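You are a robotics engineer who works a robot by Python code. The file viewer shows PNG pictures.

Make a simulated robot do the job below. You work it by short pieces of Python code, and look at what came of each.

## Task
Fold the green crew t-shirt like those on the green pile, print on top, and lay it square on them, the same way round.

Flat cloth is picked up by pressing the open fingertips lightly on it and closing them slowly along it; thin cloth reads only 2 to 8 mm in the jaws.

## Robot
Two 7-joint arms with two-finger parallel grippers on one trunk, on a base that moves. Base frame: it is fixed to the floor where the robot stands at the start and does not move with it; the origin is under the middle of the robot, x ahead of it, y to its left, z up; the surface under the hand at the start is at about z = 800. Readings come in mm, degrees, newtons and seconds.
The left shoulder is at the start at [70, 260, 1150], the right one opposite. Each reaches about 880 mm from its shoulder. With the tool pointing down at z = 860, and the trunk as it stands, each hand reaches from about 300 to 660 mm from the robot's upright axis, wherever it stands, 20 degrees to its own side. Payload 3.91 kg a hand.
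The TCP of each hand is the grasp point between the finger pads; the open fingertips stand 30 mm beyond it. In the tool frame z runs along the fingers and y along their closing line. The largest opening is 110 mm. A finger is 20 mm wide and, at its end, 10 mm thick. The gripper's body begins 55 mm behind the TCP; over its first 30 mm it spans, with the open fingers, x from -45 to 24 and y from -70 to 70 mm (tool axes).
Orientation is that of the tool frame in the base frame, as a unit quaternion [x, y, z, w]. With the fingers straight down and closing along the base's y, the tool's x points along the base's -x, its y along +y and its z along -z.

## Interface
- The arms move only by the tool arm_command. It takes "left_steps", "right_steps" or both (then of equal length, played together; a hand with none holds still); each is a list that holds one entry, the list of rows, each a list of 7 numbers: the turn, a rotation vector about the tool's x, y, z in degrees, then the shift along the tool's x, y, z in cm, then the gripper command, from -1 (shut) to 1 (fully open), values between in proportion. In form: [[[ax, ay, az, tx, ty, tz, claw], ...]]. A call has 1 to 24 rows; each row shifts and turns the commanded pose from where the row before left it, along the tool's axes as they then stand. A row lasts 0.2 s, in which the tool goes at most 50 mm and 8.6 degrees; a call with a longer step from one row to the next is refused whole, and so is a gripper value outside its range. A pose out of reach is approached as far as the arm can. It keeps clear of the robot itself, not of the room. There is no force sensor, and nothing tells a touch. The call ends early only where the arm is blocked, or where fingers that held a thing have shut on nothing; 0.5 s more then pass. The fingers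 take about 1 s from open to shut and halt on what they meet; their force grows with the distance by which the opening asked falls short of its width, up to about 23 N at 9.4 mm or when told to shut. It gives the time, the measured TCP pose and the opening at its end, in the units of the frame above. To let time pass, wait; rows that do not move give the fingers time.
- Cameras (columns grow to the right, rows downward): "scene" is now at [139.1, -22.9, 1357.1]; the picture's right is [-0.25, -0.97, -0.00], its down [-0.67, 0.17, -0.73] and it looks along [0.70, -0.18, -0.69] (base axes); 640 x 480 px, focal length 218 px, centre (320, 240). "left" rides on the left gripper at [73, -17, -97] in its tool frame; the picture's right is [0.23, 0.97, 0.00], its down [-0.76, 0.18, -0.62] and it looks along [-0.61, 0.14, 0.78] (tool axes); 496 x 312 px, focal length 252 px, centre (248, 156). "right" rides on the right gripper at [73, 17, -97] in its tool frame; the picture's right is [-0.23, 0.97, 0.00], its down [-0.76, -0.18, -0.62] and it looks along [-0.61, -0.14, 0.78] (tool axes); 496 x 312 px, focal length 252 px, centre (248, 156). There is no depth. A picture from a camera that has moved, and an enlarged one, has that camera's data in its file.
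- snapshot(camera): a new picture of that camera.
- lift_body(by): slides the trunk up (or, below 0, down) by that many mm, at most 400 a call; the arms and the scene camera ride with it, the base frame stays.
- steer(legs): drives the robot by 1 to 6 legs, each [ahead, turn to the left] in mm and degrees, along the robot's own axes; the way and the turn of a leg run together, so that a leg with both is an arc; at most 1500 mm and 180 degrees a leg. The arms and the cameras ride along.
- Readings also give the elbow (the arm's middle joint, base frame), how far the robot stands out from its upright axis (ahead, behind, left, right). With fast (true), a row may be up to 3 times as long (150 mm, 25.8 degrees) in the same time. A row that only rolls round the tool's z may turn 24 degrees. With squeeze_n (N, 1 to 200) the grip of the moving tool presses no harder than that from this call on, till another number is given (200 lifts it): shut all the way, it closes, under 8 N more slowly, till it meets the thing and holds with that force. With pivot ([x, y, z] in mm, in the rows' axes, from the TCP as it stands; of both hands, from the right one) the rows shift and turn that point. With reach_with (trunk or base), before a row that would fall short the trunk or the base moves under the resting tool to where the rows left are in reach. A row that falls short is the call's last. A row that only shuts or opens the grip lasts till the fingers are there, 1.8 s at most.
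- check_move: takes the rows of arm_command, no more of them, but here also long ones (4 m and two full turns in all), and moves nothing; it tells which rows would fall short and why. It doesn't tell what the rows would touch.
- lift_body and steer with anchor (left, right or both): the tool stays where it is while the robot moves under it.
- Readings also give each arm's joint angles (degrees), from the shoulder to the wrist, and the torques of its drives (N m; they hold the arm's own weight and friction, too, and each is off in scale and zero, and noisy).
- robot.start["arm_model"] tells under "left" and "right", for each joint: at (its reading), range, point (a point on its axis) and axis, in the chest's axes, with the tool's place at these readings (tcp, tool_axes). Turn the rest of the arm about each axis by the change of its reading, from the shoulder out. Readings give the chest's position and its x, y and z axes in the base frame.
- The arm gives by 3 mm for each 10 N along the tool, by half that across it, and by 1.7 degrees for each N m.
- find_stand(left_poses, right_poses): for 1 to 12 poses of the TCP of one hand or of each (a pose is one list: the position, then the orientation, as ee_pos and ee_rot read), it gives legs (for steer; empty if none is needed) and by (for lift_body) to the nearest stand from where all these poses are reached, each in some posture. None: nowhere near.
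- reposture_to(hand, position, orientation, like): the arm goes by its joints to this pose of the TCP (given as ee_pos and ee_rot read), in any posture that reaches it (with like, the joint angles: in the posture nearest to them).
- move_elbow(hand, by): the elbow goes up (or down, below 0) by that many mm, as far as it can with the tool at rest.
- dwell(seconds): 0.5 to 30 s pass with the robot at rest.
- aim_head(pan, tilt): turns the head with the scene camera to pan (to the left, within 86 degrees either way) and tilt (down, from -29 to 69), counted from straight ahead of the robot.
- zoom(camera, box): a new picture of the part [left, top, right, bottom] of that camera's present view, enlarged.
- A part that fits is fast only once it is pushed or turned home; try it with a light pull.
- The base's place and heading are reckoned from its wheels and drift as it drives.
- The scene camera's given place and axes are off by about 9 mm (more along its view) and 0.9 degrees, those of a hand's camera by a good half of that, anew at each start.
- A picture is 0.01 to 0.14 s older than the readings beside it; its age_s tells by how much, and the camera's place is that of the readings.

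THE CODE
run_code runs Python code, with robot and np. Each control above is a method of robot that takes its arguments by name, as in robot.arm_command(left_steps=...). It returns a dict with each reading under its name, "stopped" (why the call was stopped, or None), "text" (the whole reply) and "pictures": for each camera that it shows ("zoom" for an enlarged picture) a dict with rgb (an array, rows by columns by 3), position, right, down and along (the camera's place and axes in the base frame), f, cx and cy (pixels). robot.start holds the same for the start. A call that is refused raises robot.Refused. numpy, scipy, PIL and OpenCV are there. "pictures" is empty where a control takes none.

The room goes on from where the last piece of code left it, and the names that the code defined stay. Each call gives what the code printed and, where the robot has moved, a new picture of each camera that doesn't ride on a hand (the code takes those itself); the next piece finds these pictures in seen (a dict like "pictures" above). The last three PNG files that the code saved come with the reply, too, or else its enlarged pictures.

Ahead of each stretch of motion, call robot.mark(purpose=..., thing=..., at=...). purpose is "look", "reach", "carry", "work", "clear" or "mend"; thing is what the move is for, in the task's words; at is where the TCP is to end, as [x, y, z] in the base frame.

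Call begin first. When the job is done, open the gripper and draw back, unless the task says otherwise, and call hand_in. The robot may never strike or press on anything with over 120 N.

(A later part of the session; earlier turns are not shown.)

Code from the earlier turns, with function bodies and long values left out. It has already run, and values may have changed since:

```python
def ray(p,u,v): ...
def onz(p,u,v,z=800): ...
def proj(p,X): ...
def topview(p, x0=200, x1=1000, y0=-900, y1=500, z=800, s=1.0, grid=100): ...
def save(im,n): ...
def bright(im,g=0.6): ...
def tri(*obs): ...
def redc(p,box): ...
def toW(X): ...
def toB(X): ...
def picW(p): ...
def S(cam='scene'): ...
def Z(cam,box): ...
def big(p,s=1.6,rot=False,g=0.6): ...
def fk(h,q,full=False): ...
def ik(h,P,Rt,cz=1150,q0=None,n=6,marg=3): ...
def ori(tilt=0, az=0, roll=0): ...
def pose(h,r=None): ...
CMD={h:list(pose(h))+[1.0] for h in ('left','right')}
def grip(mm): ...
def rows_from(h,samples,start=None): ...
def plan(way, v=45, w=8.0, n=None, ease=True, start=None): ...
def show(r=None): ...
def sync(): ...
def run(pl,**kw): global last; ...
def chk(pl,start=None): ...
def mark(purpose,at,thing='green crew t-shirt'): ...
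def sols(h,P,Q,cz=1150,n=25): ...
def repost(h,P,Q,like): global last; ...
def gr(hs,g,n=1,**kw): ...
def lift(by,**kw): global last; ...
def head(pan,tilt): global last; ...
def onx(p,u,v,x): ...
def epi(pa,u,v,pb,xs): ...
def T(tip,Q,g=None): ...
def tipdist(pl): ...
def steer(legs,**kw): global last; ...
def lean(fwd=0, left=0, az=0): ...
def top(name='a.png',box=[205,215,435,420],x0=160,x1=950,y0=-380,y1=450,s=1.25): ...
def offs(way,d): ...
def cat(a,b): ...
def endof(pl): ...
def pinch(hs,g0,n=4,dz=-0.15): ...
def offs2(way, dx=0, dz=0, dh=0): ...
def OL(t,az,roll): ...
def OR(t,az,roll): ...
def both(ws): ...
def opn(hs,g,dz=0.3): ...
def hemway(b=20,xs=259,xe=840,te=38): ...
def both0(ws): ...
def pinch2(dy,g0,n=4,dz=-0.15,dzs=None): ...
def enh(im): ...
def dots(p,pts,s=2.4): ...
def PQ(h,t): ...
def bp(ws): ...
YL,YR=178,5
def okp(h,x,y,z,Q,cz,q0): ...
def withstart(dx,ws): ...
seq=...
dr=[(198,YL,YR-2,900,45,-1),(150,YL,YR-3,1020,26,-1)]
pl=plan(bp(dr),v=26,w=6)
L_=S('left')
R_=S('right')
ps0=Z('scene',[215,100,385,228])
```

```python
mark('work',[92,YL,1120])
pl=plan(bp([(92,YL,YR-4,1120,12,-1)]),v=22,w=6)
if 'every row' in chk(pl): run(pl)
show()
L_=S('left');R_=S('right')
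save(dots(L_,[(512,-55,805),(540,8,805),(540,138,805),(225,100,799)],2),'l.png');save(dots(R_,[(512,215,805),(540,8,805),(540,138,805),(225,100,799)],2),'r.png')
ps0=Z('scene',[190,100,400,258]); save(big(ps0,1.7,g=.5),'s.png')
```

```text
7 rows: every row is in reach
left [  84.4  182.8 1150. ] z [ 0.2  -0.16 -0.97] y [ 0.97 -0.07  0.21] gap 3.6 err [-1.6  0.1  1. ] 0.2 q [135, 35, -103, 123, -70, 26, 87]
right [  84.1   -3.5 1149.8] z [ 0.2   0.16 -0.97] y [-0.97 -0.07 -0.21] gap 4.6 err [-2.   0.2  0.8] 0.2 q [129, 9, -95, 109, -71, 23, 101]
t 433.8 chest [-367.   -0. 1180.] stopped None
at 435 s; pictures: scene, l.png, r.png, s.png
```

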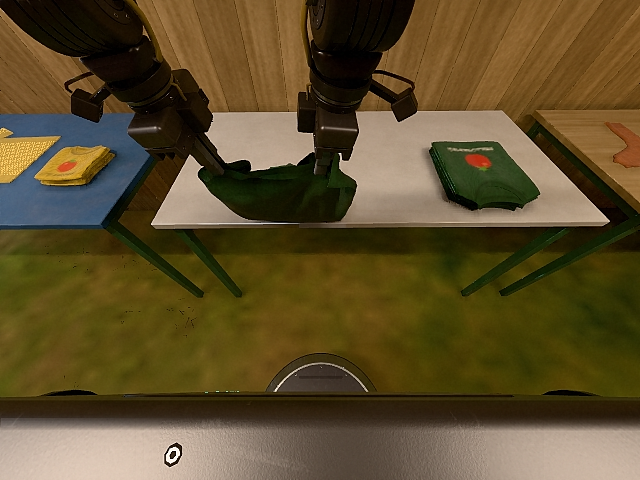

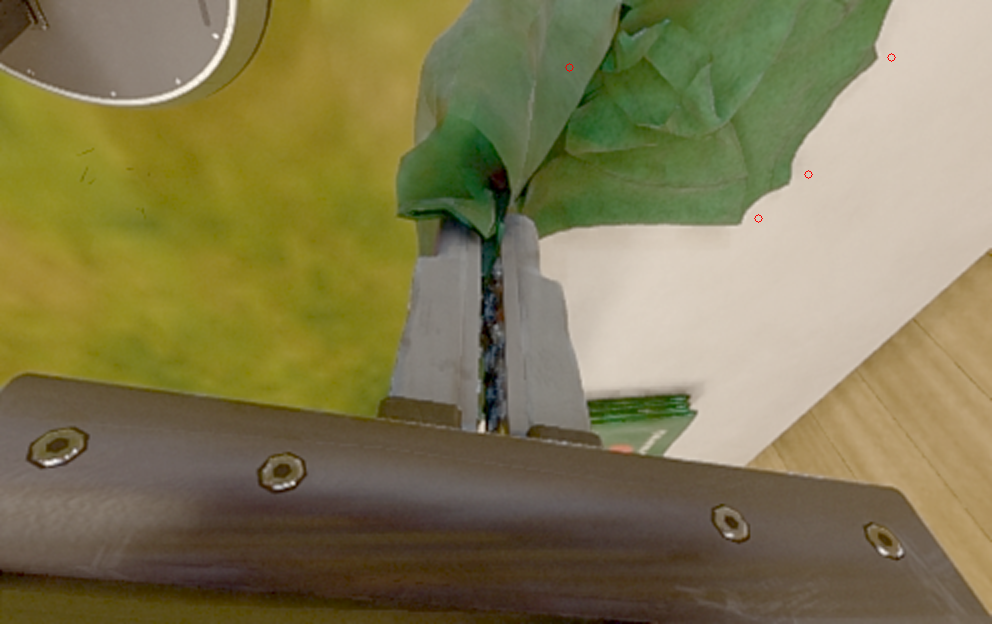

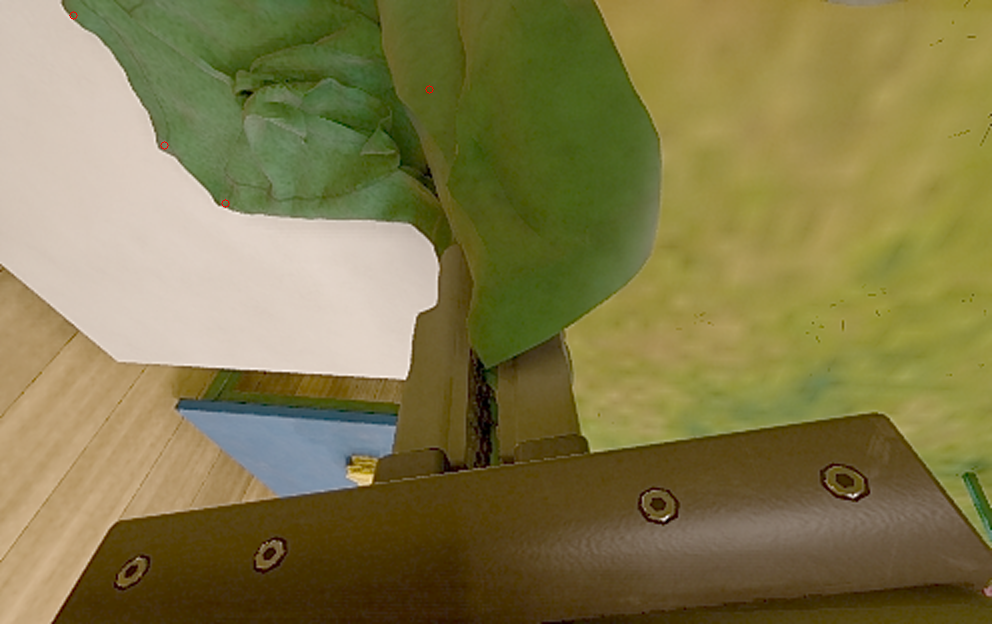

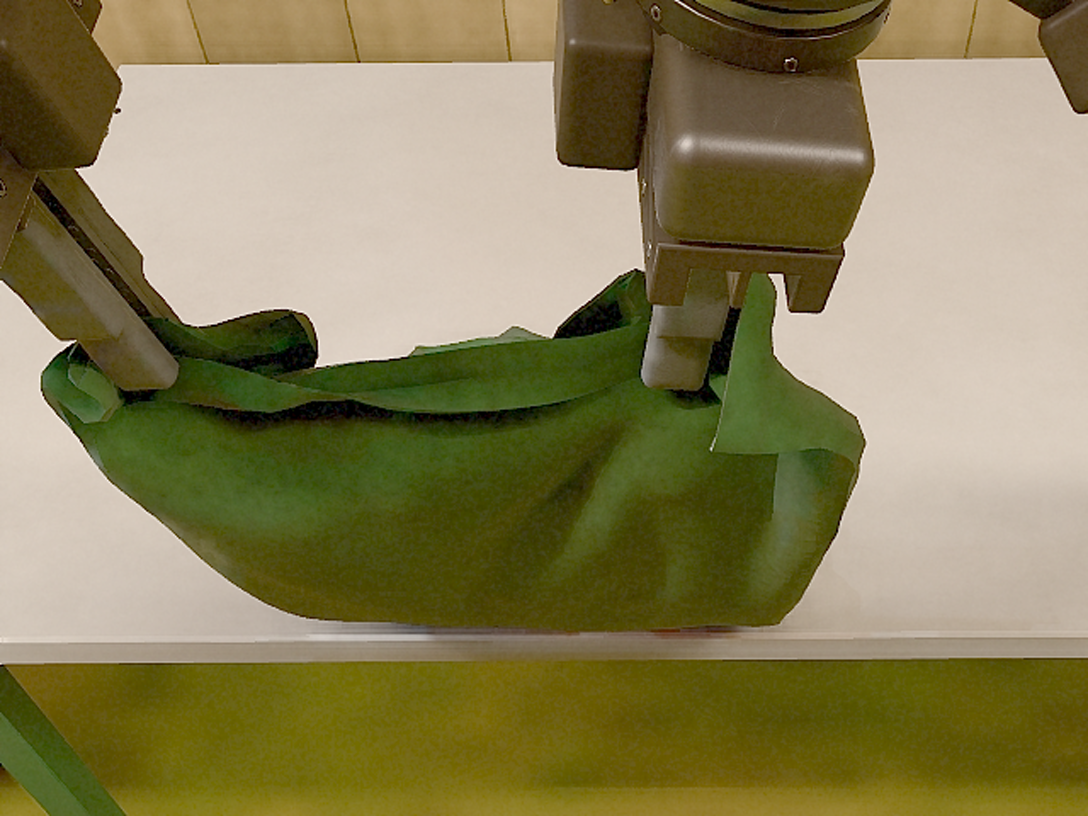

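```python
mark('work',[433,YL,922])
steer([[120,0]])
for h in CMD: CMD[h][2]=-1.0
ld=[(290,YL,YR-4,1078,0,-1),(375,YL-1,YR-4,1016,-4,-1),(433,YL-2,YR-4,922,0,-1)]
pl=plan(bp(ld),v=28,w=6)
if 'every row' in chk(pl): run(pl)
show()
L_=S('left');R_=S('right')
save(np.vstack([big(L_,2,g=.5),big(R_,2,g=.5)]),'l.png')
ps0=Z('scene',[205,140,395,283]); save(big(ps0,1.7,g=.5),'s.png')
```

```text
left [ 201.6  182.5 1150.2] z [ 0.2  -0.16 -0.97] y [ 0.97 -0.07  0.21] gap 3.6 err [0. 0. 0.] 0.0 q [134, 35, -103, 123, -70, 26, 87]
right [ 201.8   -4.3 1149.9] z [ 0.2   0.16 -0.97] y [-0.97 -0.07 -0.22] gap 4.5 err [0. 0. 0.] 0.0 q [129, 9, -95, 109, -71, 23, 101]
t 436.5 chest [-2.50e+02 -1.00e+00  1.18e+03] stopped None
13 rows: every row is in reach
left [433.7 181.4 950.9] z [-0.   -0.16 -0.99] y [ 1.   -0.07  0.01] gap 3.6 err [ 0.5  0.6 -0.7] 0.3 q [104, 8, -129, 51, -61, 40, 45]
right [434.   -2.8 950.7] z [-0.01  0.16 -0.99] y [-1.   -0.08 -0.  ] gap 4.3 err [ 0.8  0.9 -0.9] 0.3 q [100, -18, -143, 28, -52, 58, 60]
t 439.6 chest [-249.   -0. 1180.] stopped None
at 440 s; pictures: scene, l.png, s.png
```

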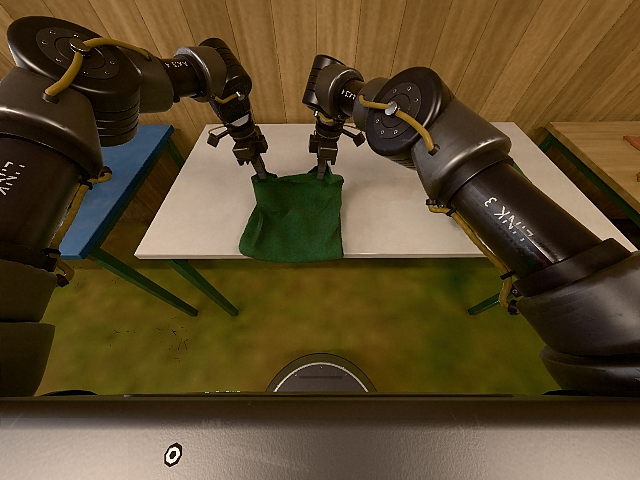

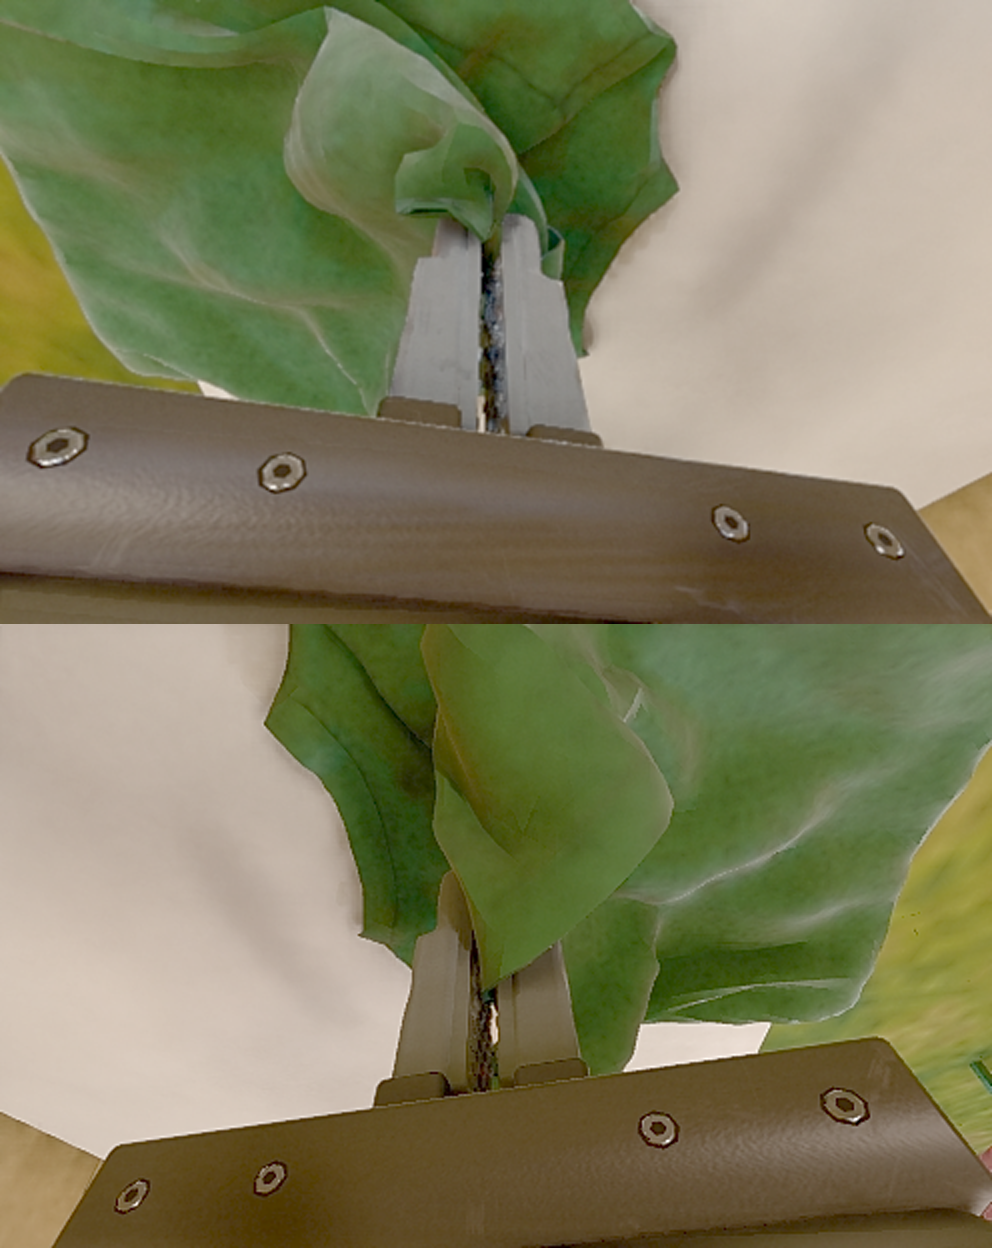

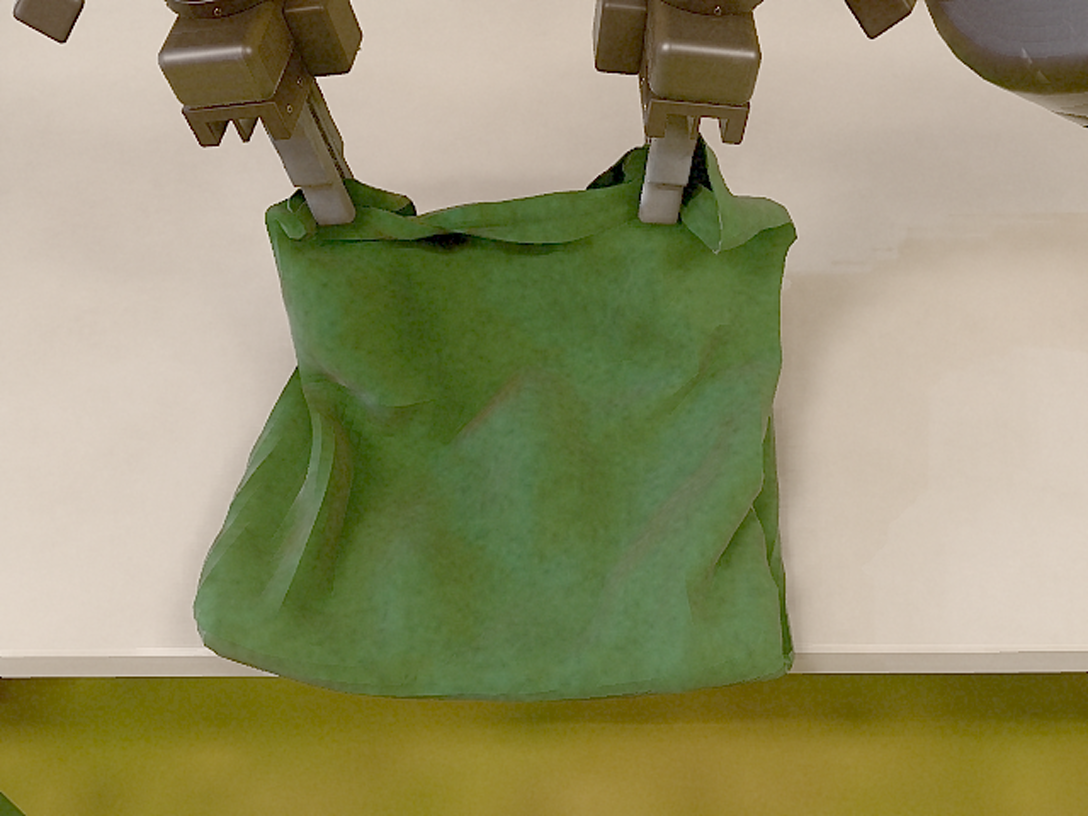

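```python
print('Lcam',[onz(L_,u/2,v/2,806).round() for u,v in ((676,42),(678,187),(585,355))])
print('Rcam',[onz(R_,u/2,(v-624)/2,806).round() for u,v in ((266,722),(360,935))])
mark('work',[446,YL,826])
pl=plan(bp([(443,YL+1,YR-4,870,3,-1),(446,YL+2,YR-4,826,5,-1)]),v=22,w=6)
if 'every row' in chk(pl): run(pl)
show()
L_=S('left');R_=S('right')
save(np.vstack([big(L_,2,g=.5),big(R_,2,g=.5)]),'l.png')
ps0=Z('scene',[215,155,385,283]); save(big(ps0,1.7,g=.5),'s.png')
save(bright(topview(ps0,130,620,-160,340,z=812,s=2),.5),'t.png')
```

```text
Lcam [array([503., 201., 806.]), array([533., 134., 806.]), array([525., -13., 806.])]
Rcam [array([534.,  -2., 806.]), array([541., 141., 806.])]
6 rows: every row is in reach
left [444.5 184.9 855.5] z [ 0.08 -0.16 -0.98] y [ 0.99 -0.08  0.09] gap 3.6 err [ 0.9  0.2 -0. ] 0.3 q [94, 9, -126, 50, -53, 29, 45]
right [444.5  -2.9 855.5] z [ 0.08  0.16 -0.98] y [-0.99 -0.08 -0.09] gap 4.3 err [ 0.9  0.9 -0. ] 0.4 q [89, -18, -142, 24, -47, 46, 60]
t 441.7 chest [-2.49e+02 -1.00e+00  1.18e+03] stopped None
at 442 s; pictures: scene, l.png, s.png, t.png
```

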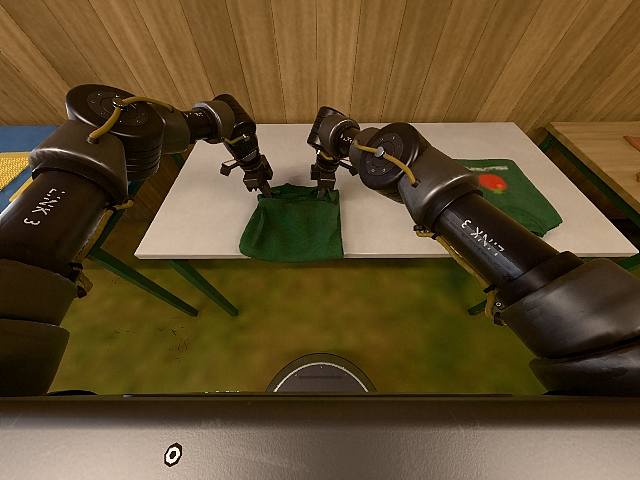

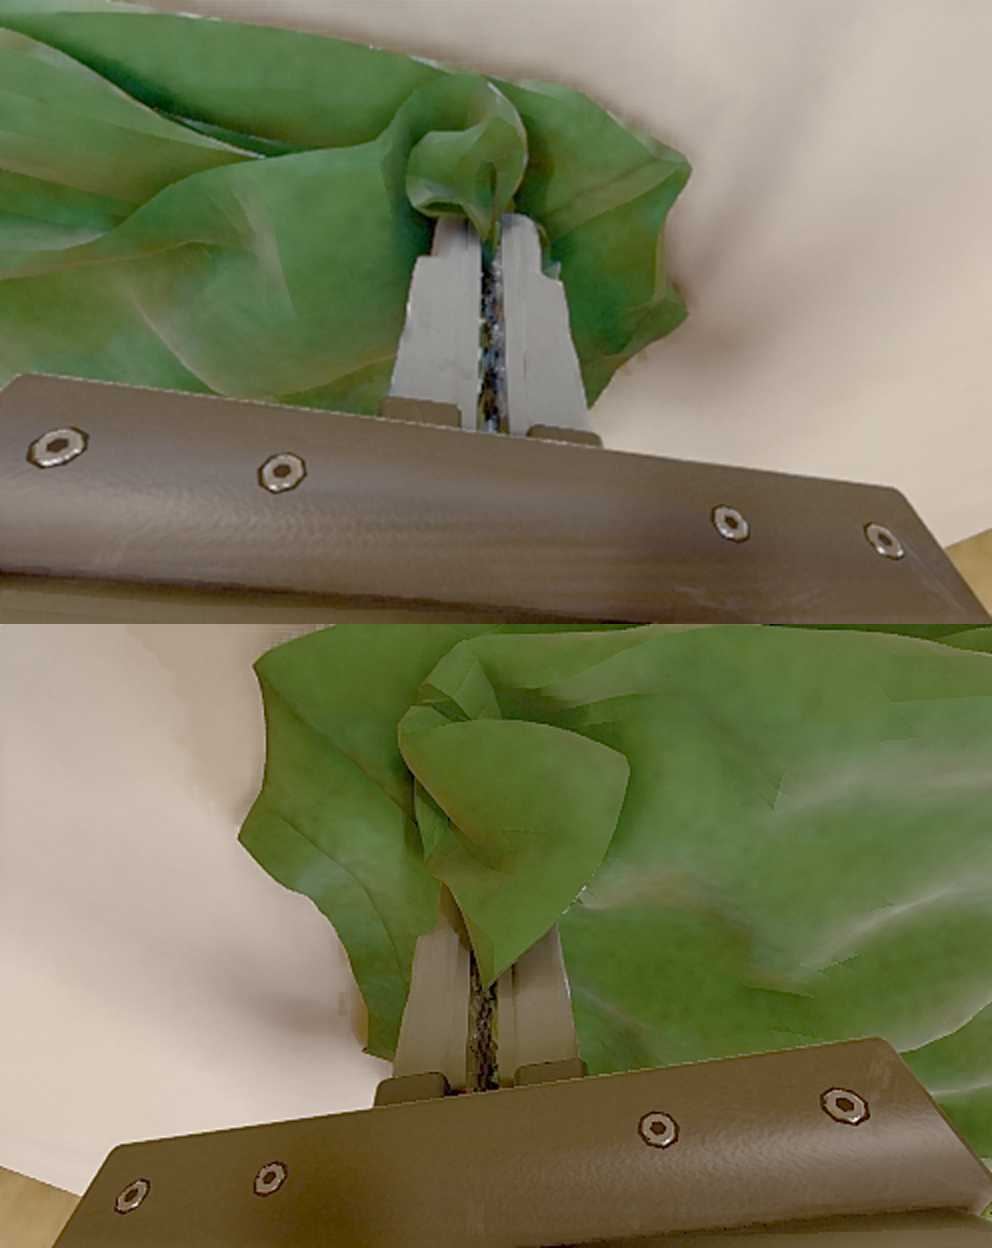

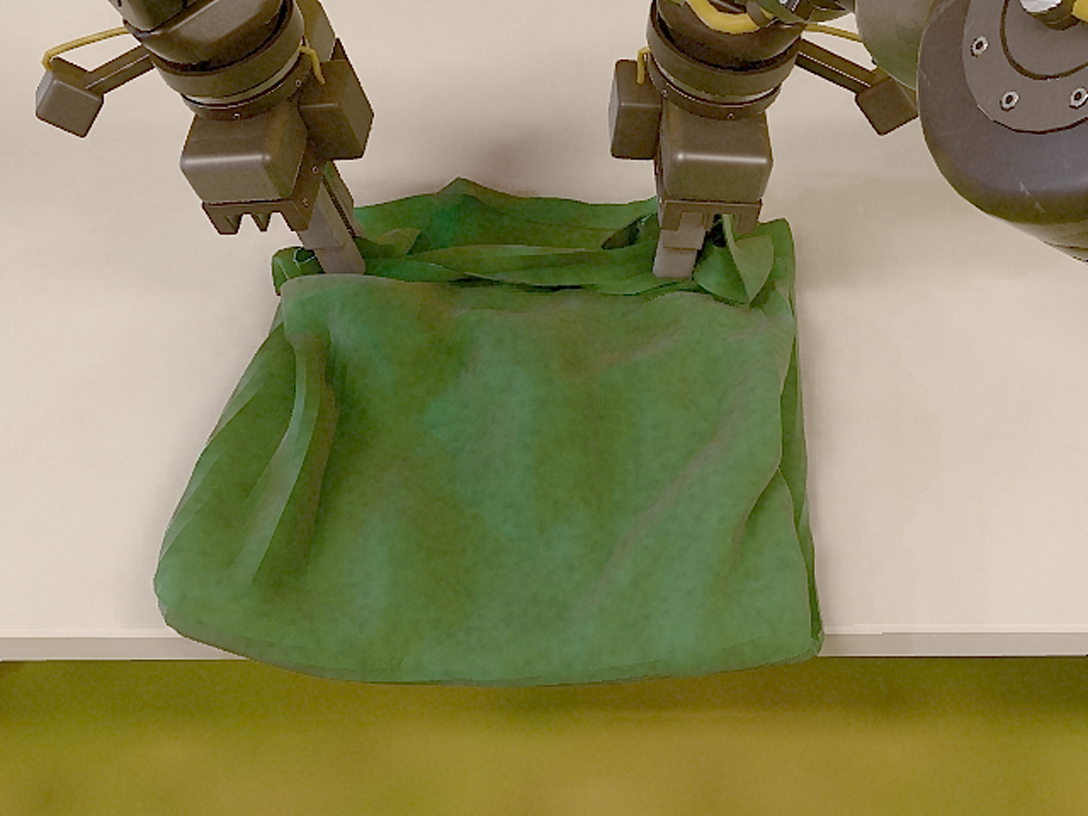

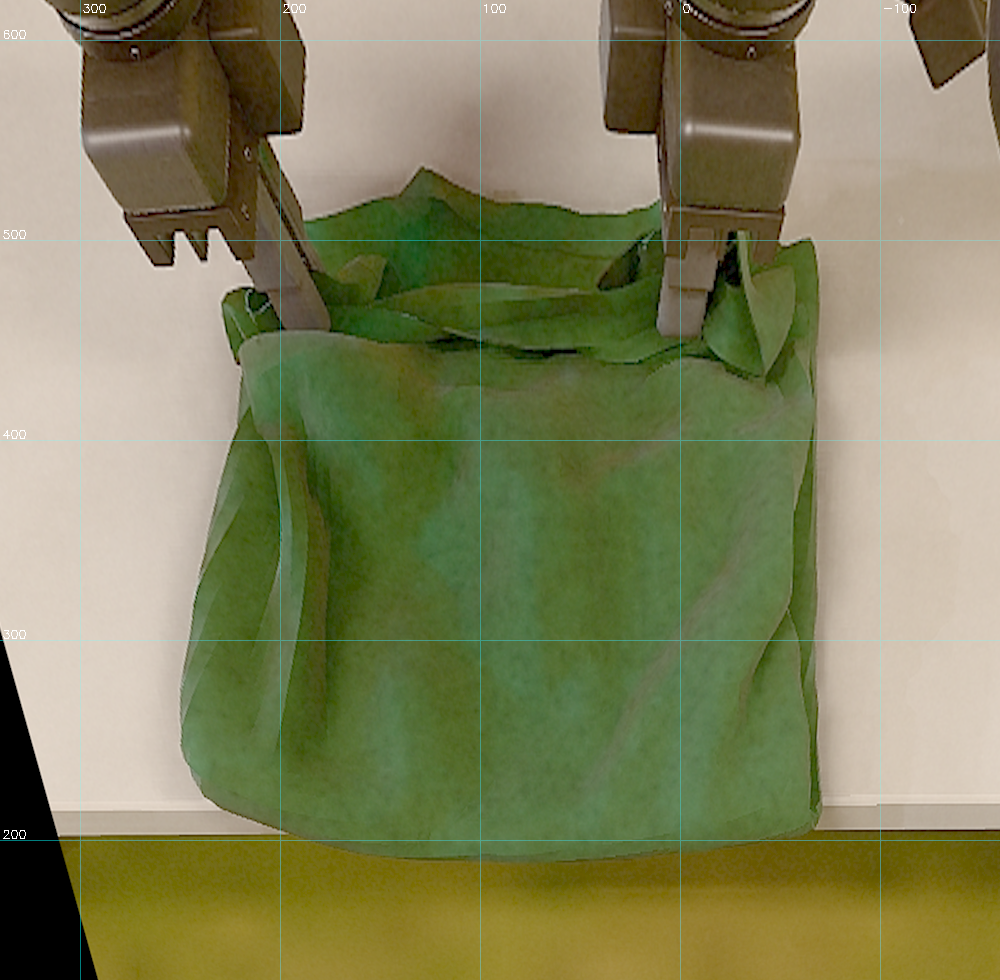

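```python
mark('clear',[200,215,905])
pl0={h:[T([450,y,826],PQ(h,7),grip(16)),T([457,y,827],PQ(h,9),grip(34)),T([464,y,828],PQ(h,11),grip(36)),T([476,y,831],PQ(h,14),grip(36)),T([488,y,840],PQ(h,16),grip(36))] for h,y in (('left',YL+2),('right',YR-4))}
w1=bp([(485,YL+6,YR-8,885,17,grip(40)),(400,YL+50,YR-50,925,22,grip(60)),(260,YL+90,YR-95,905,32,grip(80))])
pl=cat(pl0,plan(w1,v=45,w=7,start=endof(pl0)))
if 'every row' in chk(pl): run(pl)
show()
L_=S('left');R_=S('right')
save(np.vstack([big(L_,2,g=.5),big(R_,2,g=.5)]),'l.png')
ps0=Z('scene',[215,155,385,283]); save(big(ps0,1.7,g=.5),'s.png')
save(bright(topview(ps0,130,620,-160,340,z=812,s=2),.5),'t.png')
```

```text
13 rows: every row is in reach
left [245.5 272.7 930.4] z [ 0.52 -0.16 -0.84] y [ 0.84 -0.08  0.53] gap 80.0 err [ 1.  -0.   0.2] 0.3 q [110, 50, -124, 132, -50, -30, 66]
right [245.4 -93.8 930.1] z [ 0.52  0.16 -0.84] y [-0.84 -0.08 -0.53] gap 80.5 err [ 0.9  0.9 -0.1] 0.2 q [106, 15, -116, 127, -65, -32, 102]
t 445.8 chest [-2.490e+02 -1.000e+00  1.179e+03] stopped None
at 446 s; pictures: scene, l.png, s.png, t.png
```

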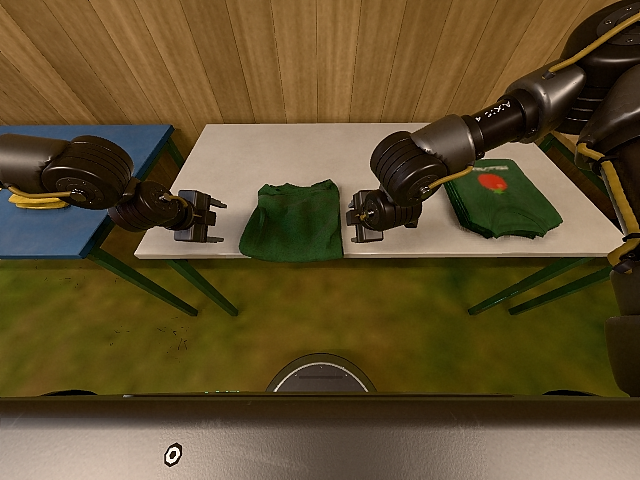

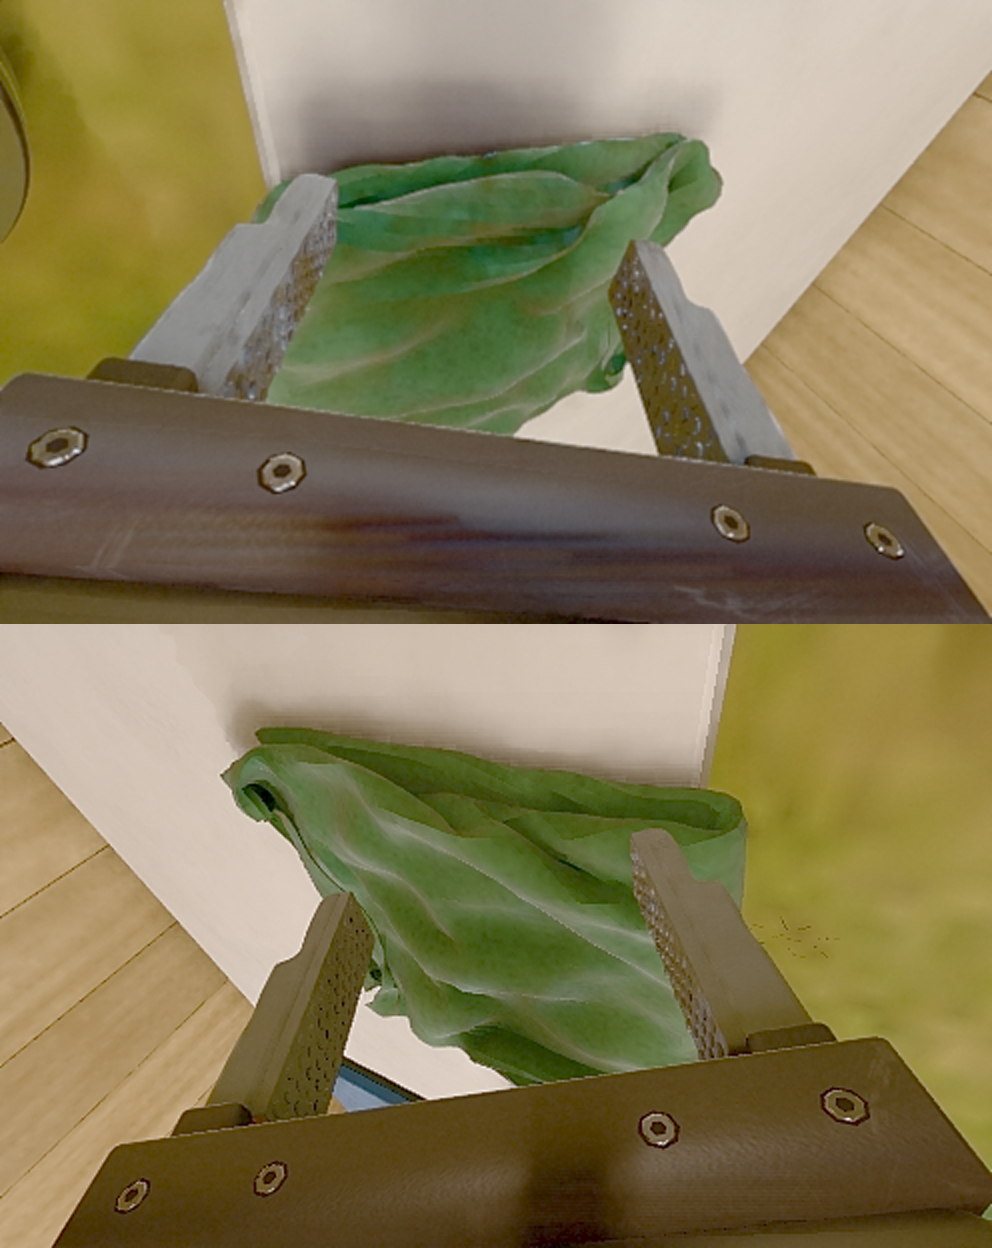

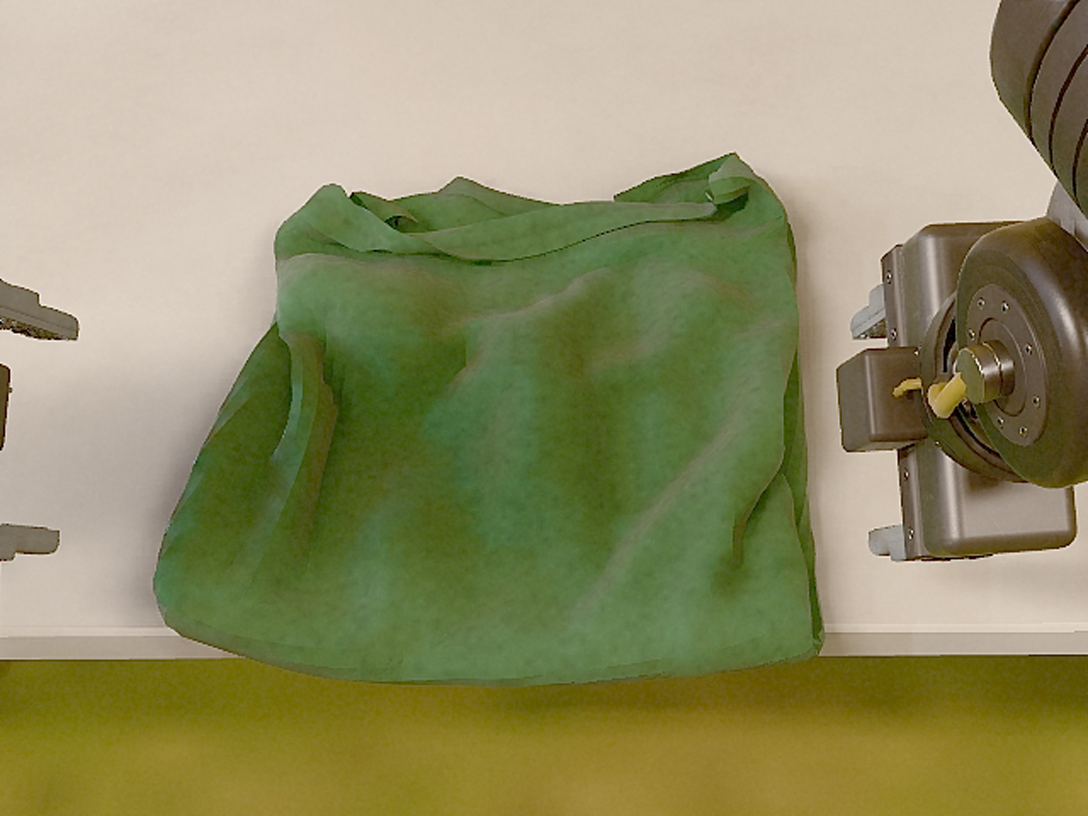

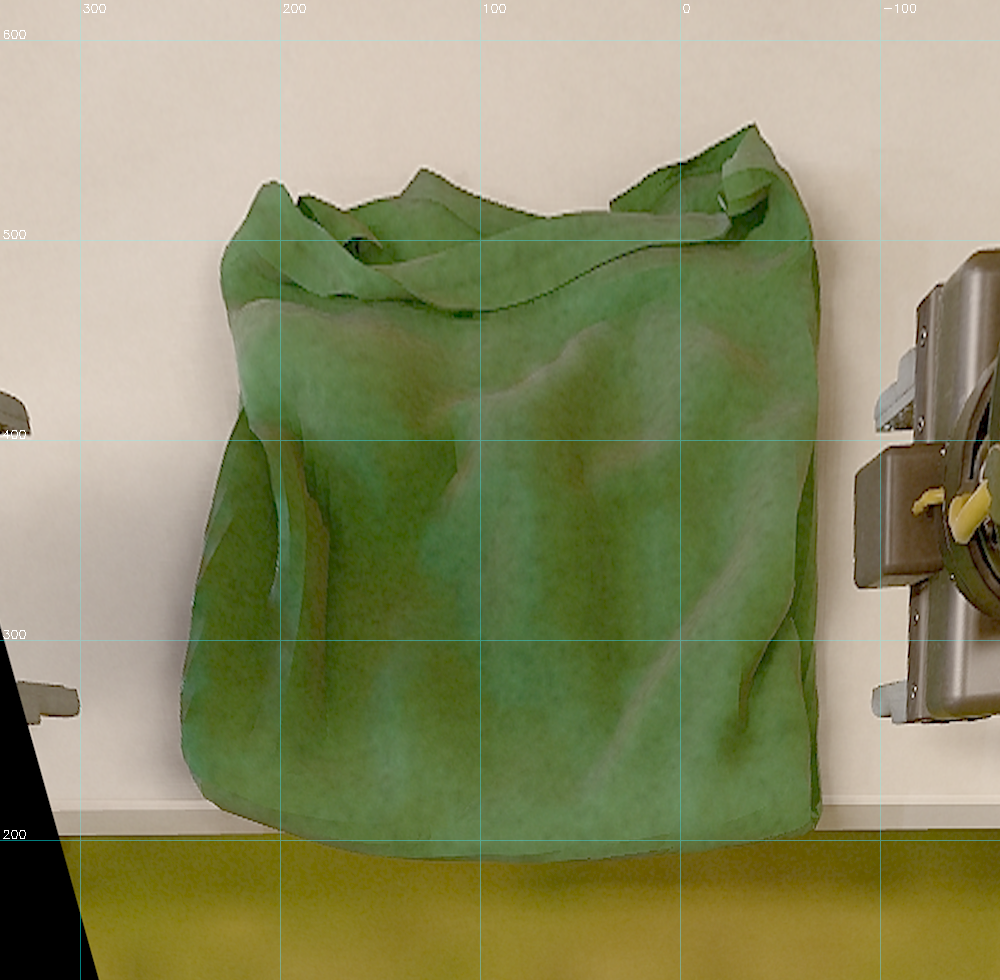

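```python
YL,YR=175,0
mark('reach',[190,YL,806])
g0=[CMD[h][2] for h in ('left','right')]
steer([[-110,0]])
CMD['left'][2],CMD['right'][2]=g0
way=bp([(150,YL+35,YR-35,850,44,grip(90)),(185,YL,YR,808,50,grip(90))])
pl=plan(way,v=34,w=7)
if 'every row' in chk(pl): run(pl)
show()
L_=S('left');R_=S('right')
save(dots(L_,[(224,y,799) for y in (140,180,220,260,300)]+[(200,175,812)],2.2),'l.png');save(dots(R_,[(224,y,799) for y in (40,0,-40,-80,-120)]+[(196,0,812)],2.2),'r.png')
ps0=Z('scene',[235,150,385,262]); save(big(ps0,1.5,g=.5),'s.png')
```

```text
left [135.1 272.7 931.2] z [ 0.52 -0.16 -0.84] y [ 0.84 -0.08  0.53] gap 80.0 err [0. 0. 0.] 0.0 q [110, 50, -124, 132, -50, -30, 66]
right [135.5 -93.7 930.9] z [ 0.52  0.16 -0.84] y [-0.84 -0.08 -0.53] gap 80.5 err [0. 0. 0.] 0.0 q [106, 15, -116, 127, -65, -32, 102]
t 447.4 chest [-3.590e+02 -1.000e+00  1.179e+03] stopped None
6 rows: every row is in reach
left [163.4 179.7 826.2] z [ 0.75 -0.16 -0.64] y [ 0.64 -0.07  0.77] gap 89.0 err [ 1.  0. -1.] 0.3 q [81, 38, -123, 123, -13, -67, 34]
right [163.7  -4.3 826.8] z [ 0.75  0.16 -0.64] y [-0.64 -0.07 -0.77] gap 88.8 err [ 1.2  0.4 -0.4] 0.2 q [90, -6, -127, 107, -67, -59, 110]
t 449.0 chest [-3.580e+02 -1.000e+00  1.179e+03] stopped None
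at 449 s; pictures: scene, l.png, r.png, s.png
```

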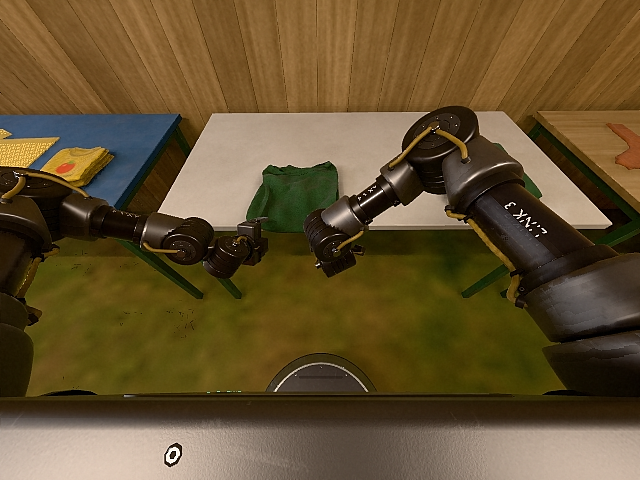

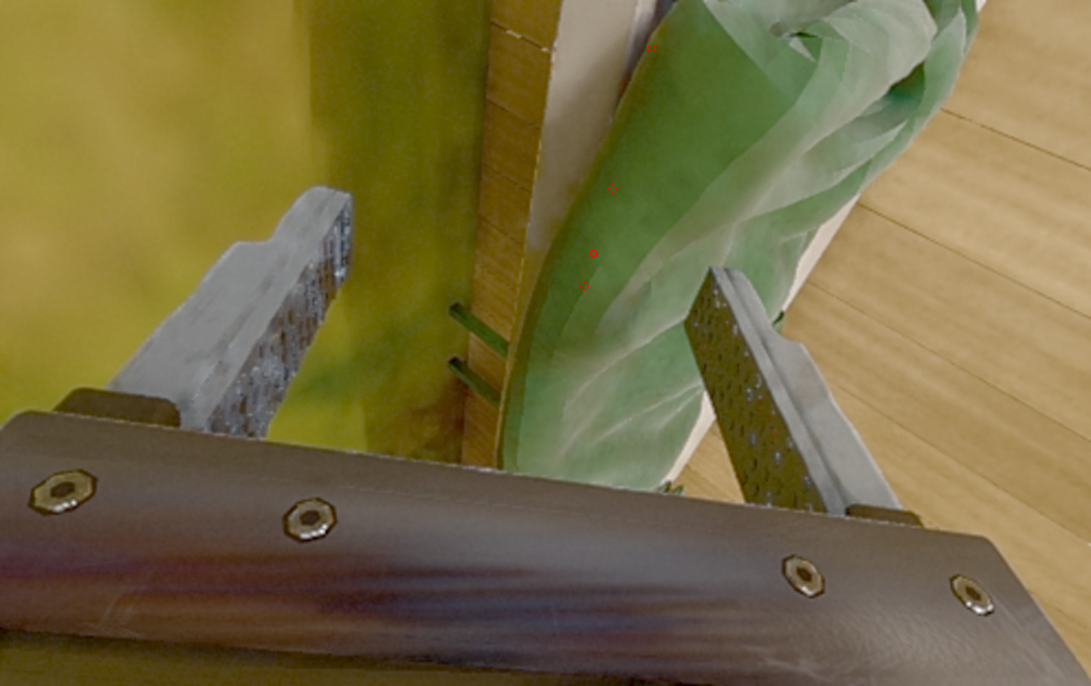

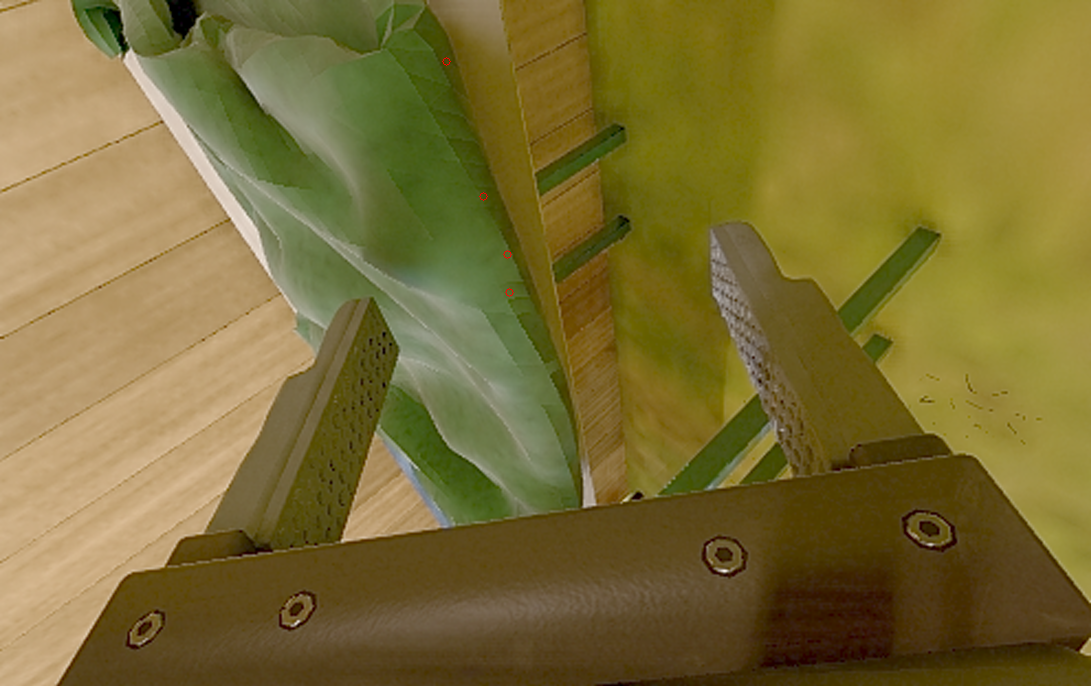

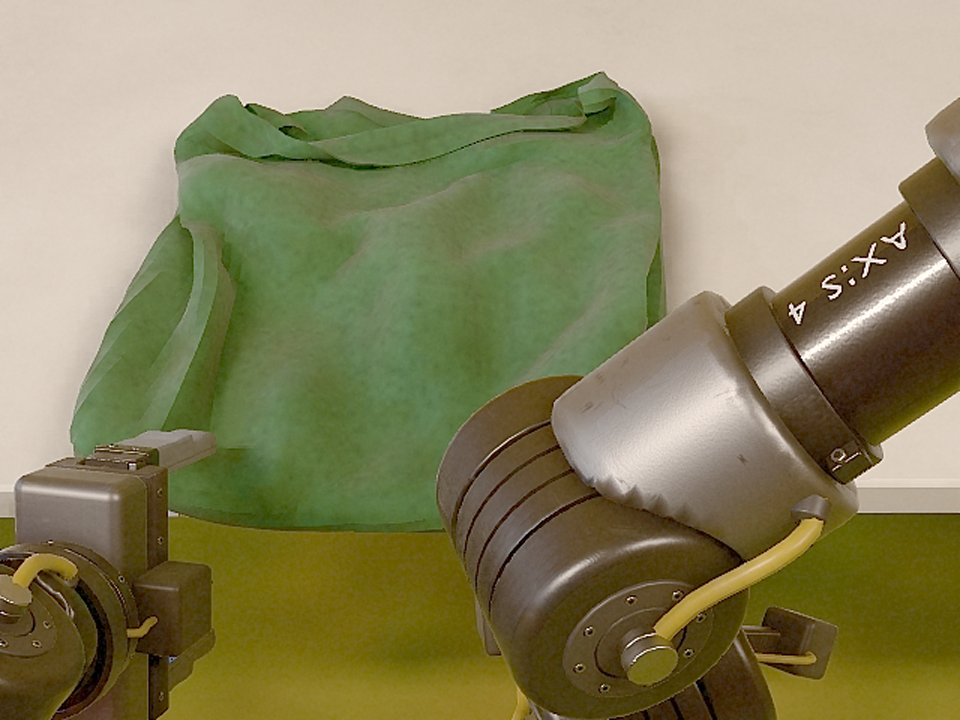

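```python
mark('reach',[213,YL,807])
ups=[(228,853,90),(238,852,90),(241,836,84),(241,820,76),(240,811,72),(232,810,66),(224,810,54),(219,810,38),(217,810,22),(215,809,8),(214,808,0),(214,808.2,0),(214,808.4,0),(214,808.6,0)]
pl={h:[T([x-g/2*.643,y,z-g/2*.766],PQ(h,50),grip(g)) for x,z,g in ups] for h,y in (('left',YL),('right',YR))}
if 'every row' in chk(pl): run(pl)
show()
L_=S('left');R_=S('right')
save(np.vstack([big(L_,2,g=.5),big(R_,2,g=.5)]),'l.png')
ps0=Z('scene',[235,150,385,262]); save(big(ps0,1.5,g=.5),'s.png')
```

```text
14 rows: every row is in reach
left [191.2 179.9 826.5] z [ 0.75 -0.16 -0.64] y [ 0.64 -0.07  0.77] gap 7.8 err [-0.2  0.2 -1.3] 0.4 q [81, 37, -119, 118, -16, -62, 35]
right [191.4  -4.5 826.9] z [ 0.75  0.16 -0.64] y [-0.64 -0.07 -0.77] gap 7.6 err [-0.   0.2 -0.9] 0.4 q [88, 0, -122, 103, -58, -59, 93]
t 451.9 chest [-3.580e+02 -1.000e+00  1.179e+03] stopped None
at 452 s; pictures: scene, l.png, s.png
```

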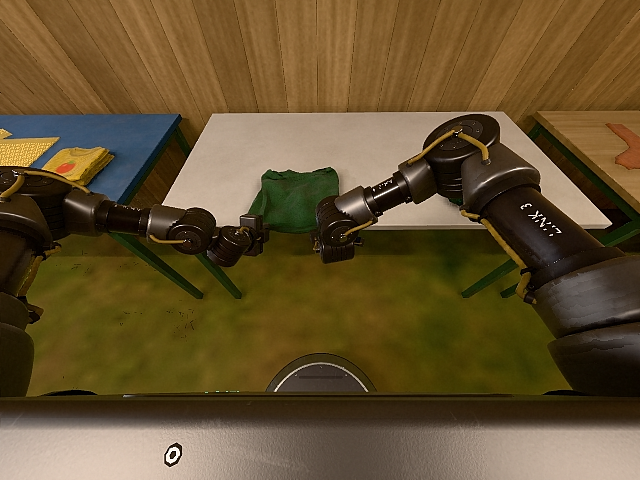

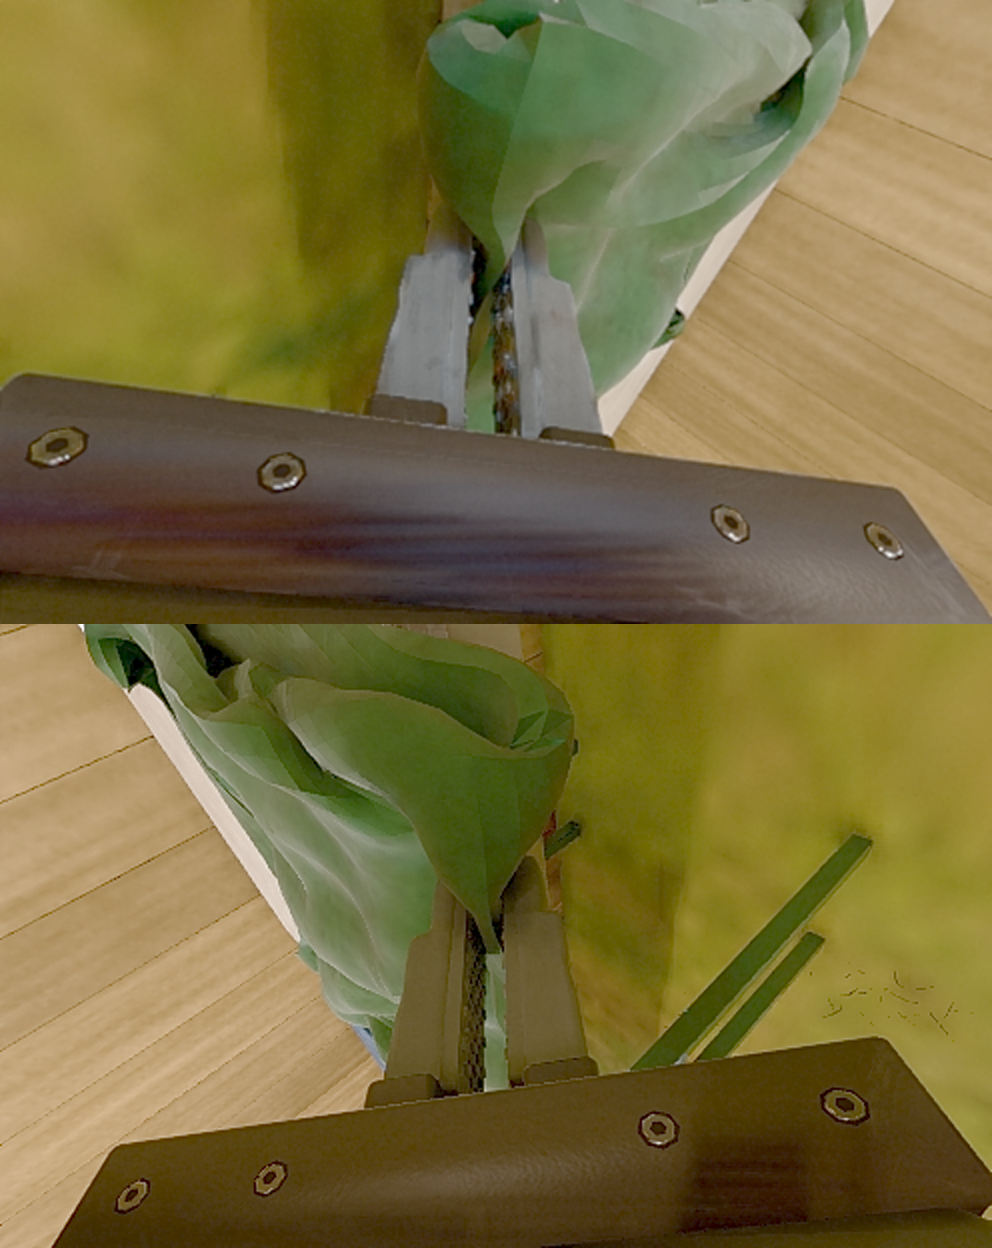

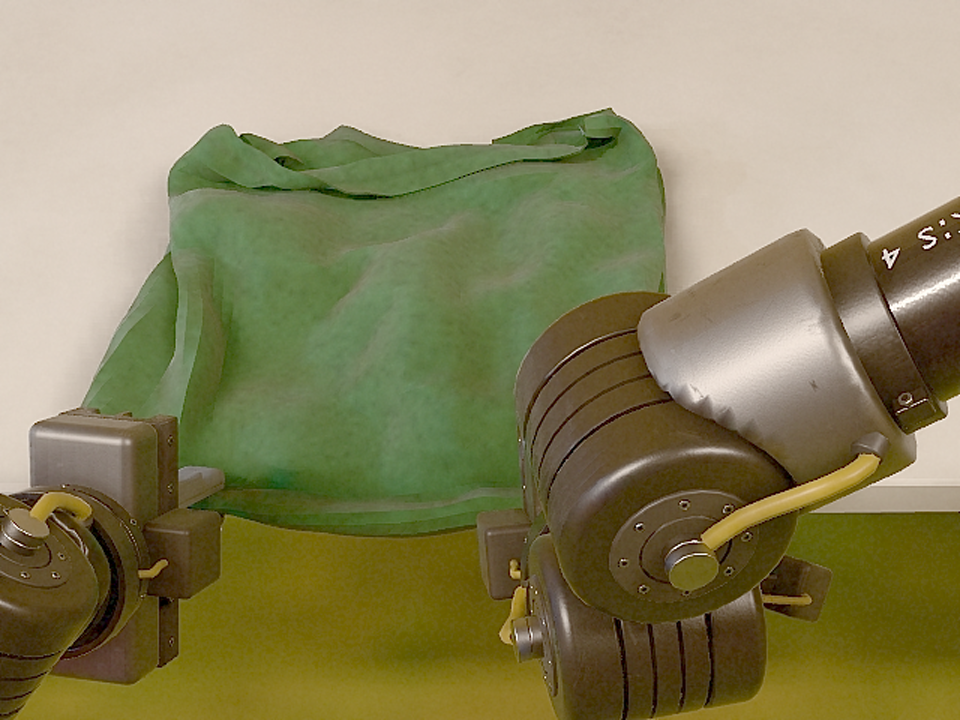

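```python
mark('carry',[235,YL,1170])
lf=[(228,YL,YR,890,36,-1),(246,YL+1,YR-1,1000,16,-1),(246,YL+1,YR-1,1095,6,-1),(232,YL-8,YR-10,1172,3,-1)]
pl=plan(bp(lf),v=26,w=6)
if 'every row' in chk(pl): run(pl)
show()
L_=S('left');R_=S('right')
save(np.vstack([big(L_,2,g=.5),big(R_,2,g=.5)]),'l.png')
ps0=Z('scene',[205,90,395,232]); save(big(ps0,1.7,g=.5),'s.png')
```

```text
16 rows: every row is in reach
left [ 233.4  171.6 1200.4] z [ 0.04 -0.16 -0.99] y [ 1.   -0.07  0.06] gap 7.0 err [ 2.8 -0.1 -1.2] 0.1 q [134, 14, -124, 73, -72, 50, 53]
right [ 233.2  -14.6 1200.5] z [ 0.05  0.16 -0.99] y [-1.   -0.08 -0.06] gap 7.5 err [ 2.6  0.1 -1.1] 0.4 q [132, -5, -122, 60, -69, 55, 63]
t 456.0 chest [-3.57e+02 -1.00e+00  1.18e+03] stopped None
at 457 s; pictures: scene, l.png, s.png
```

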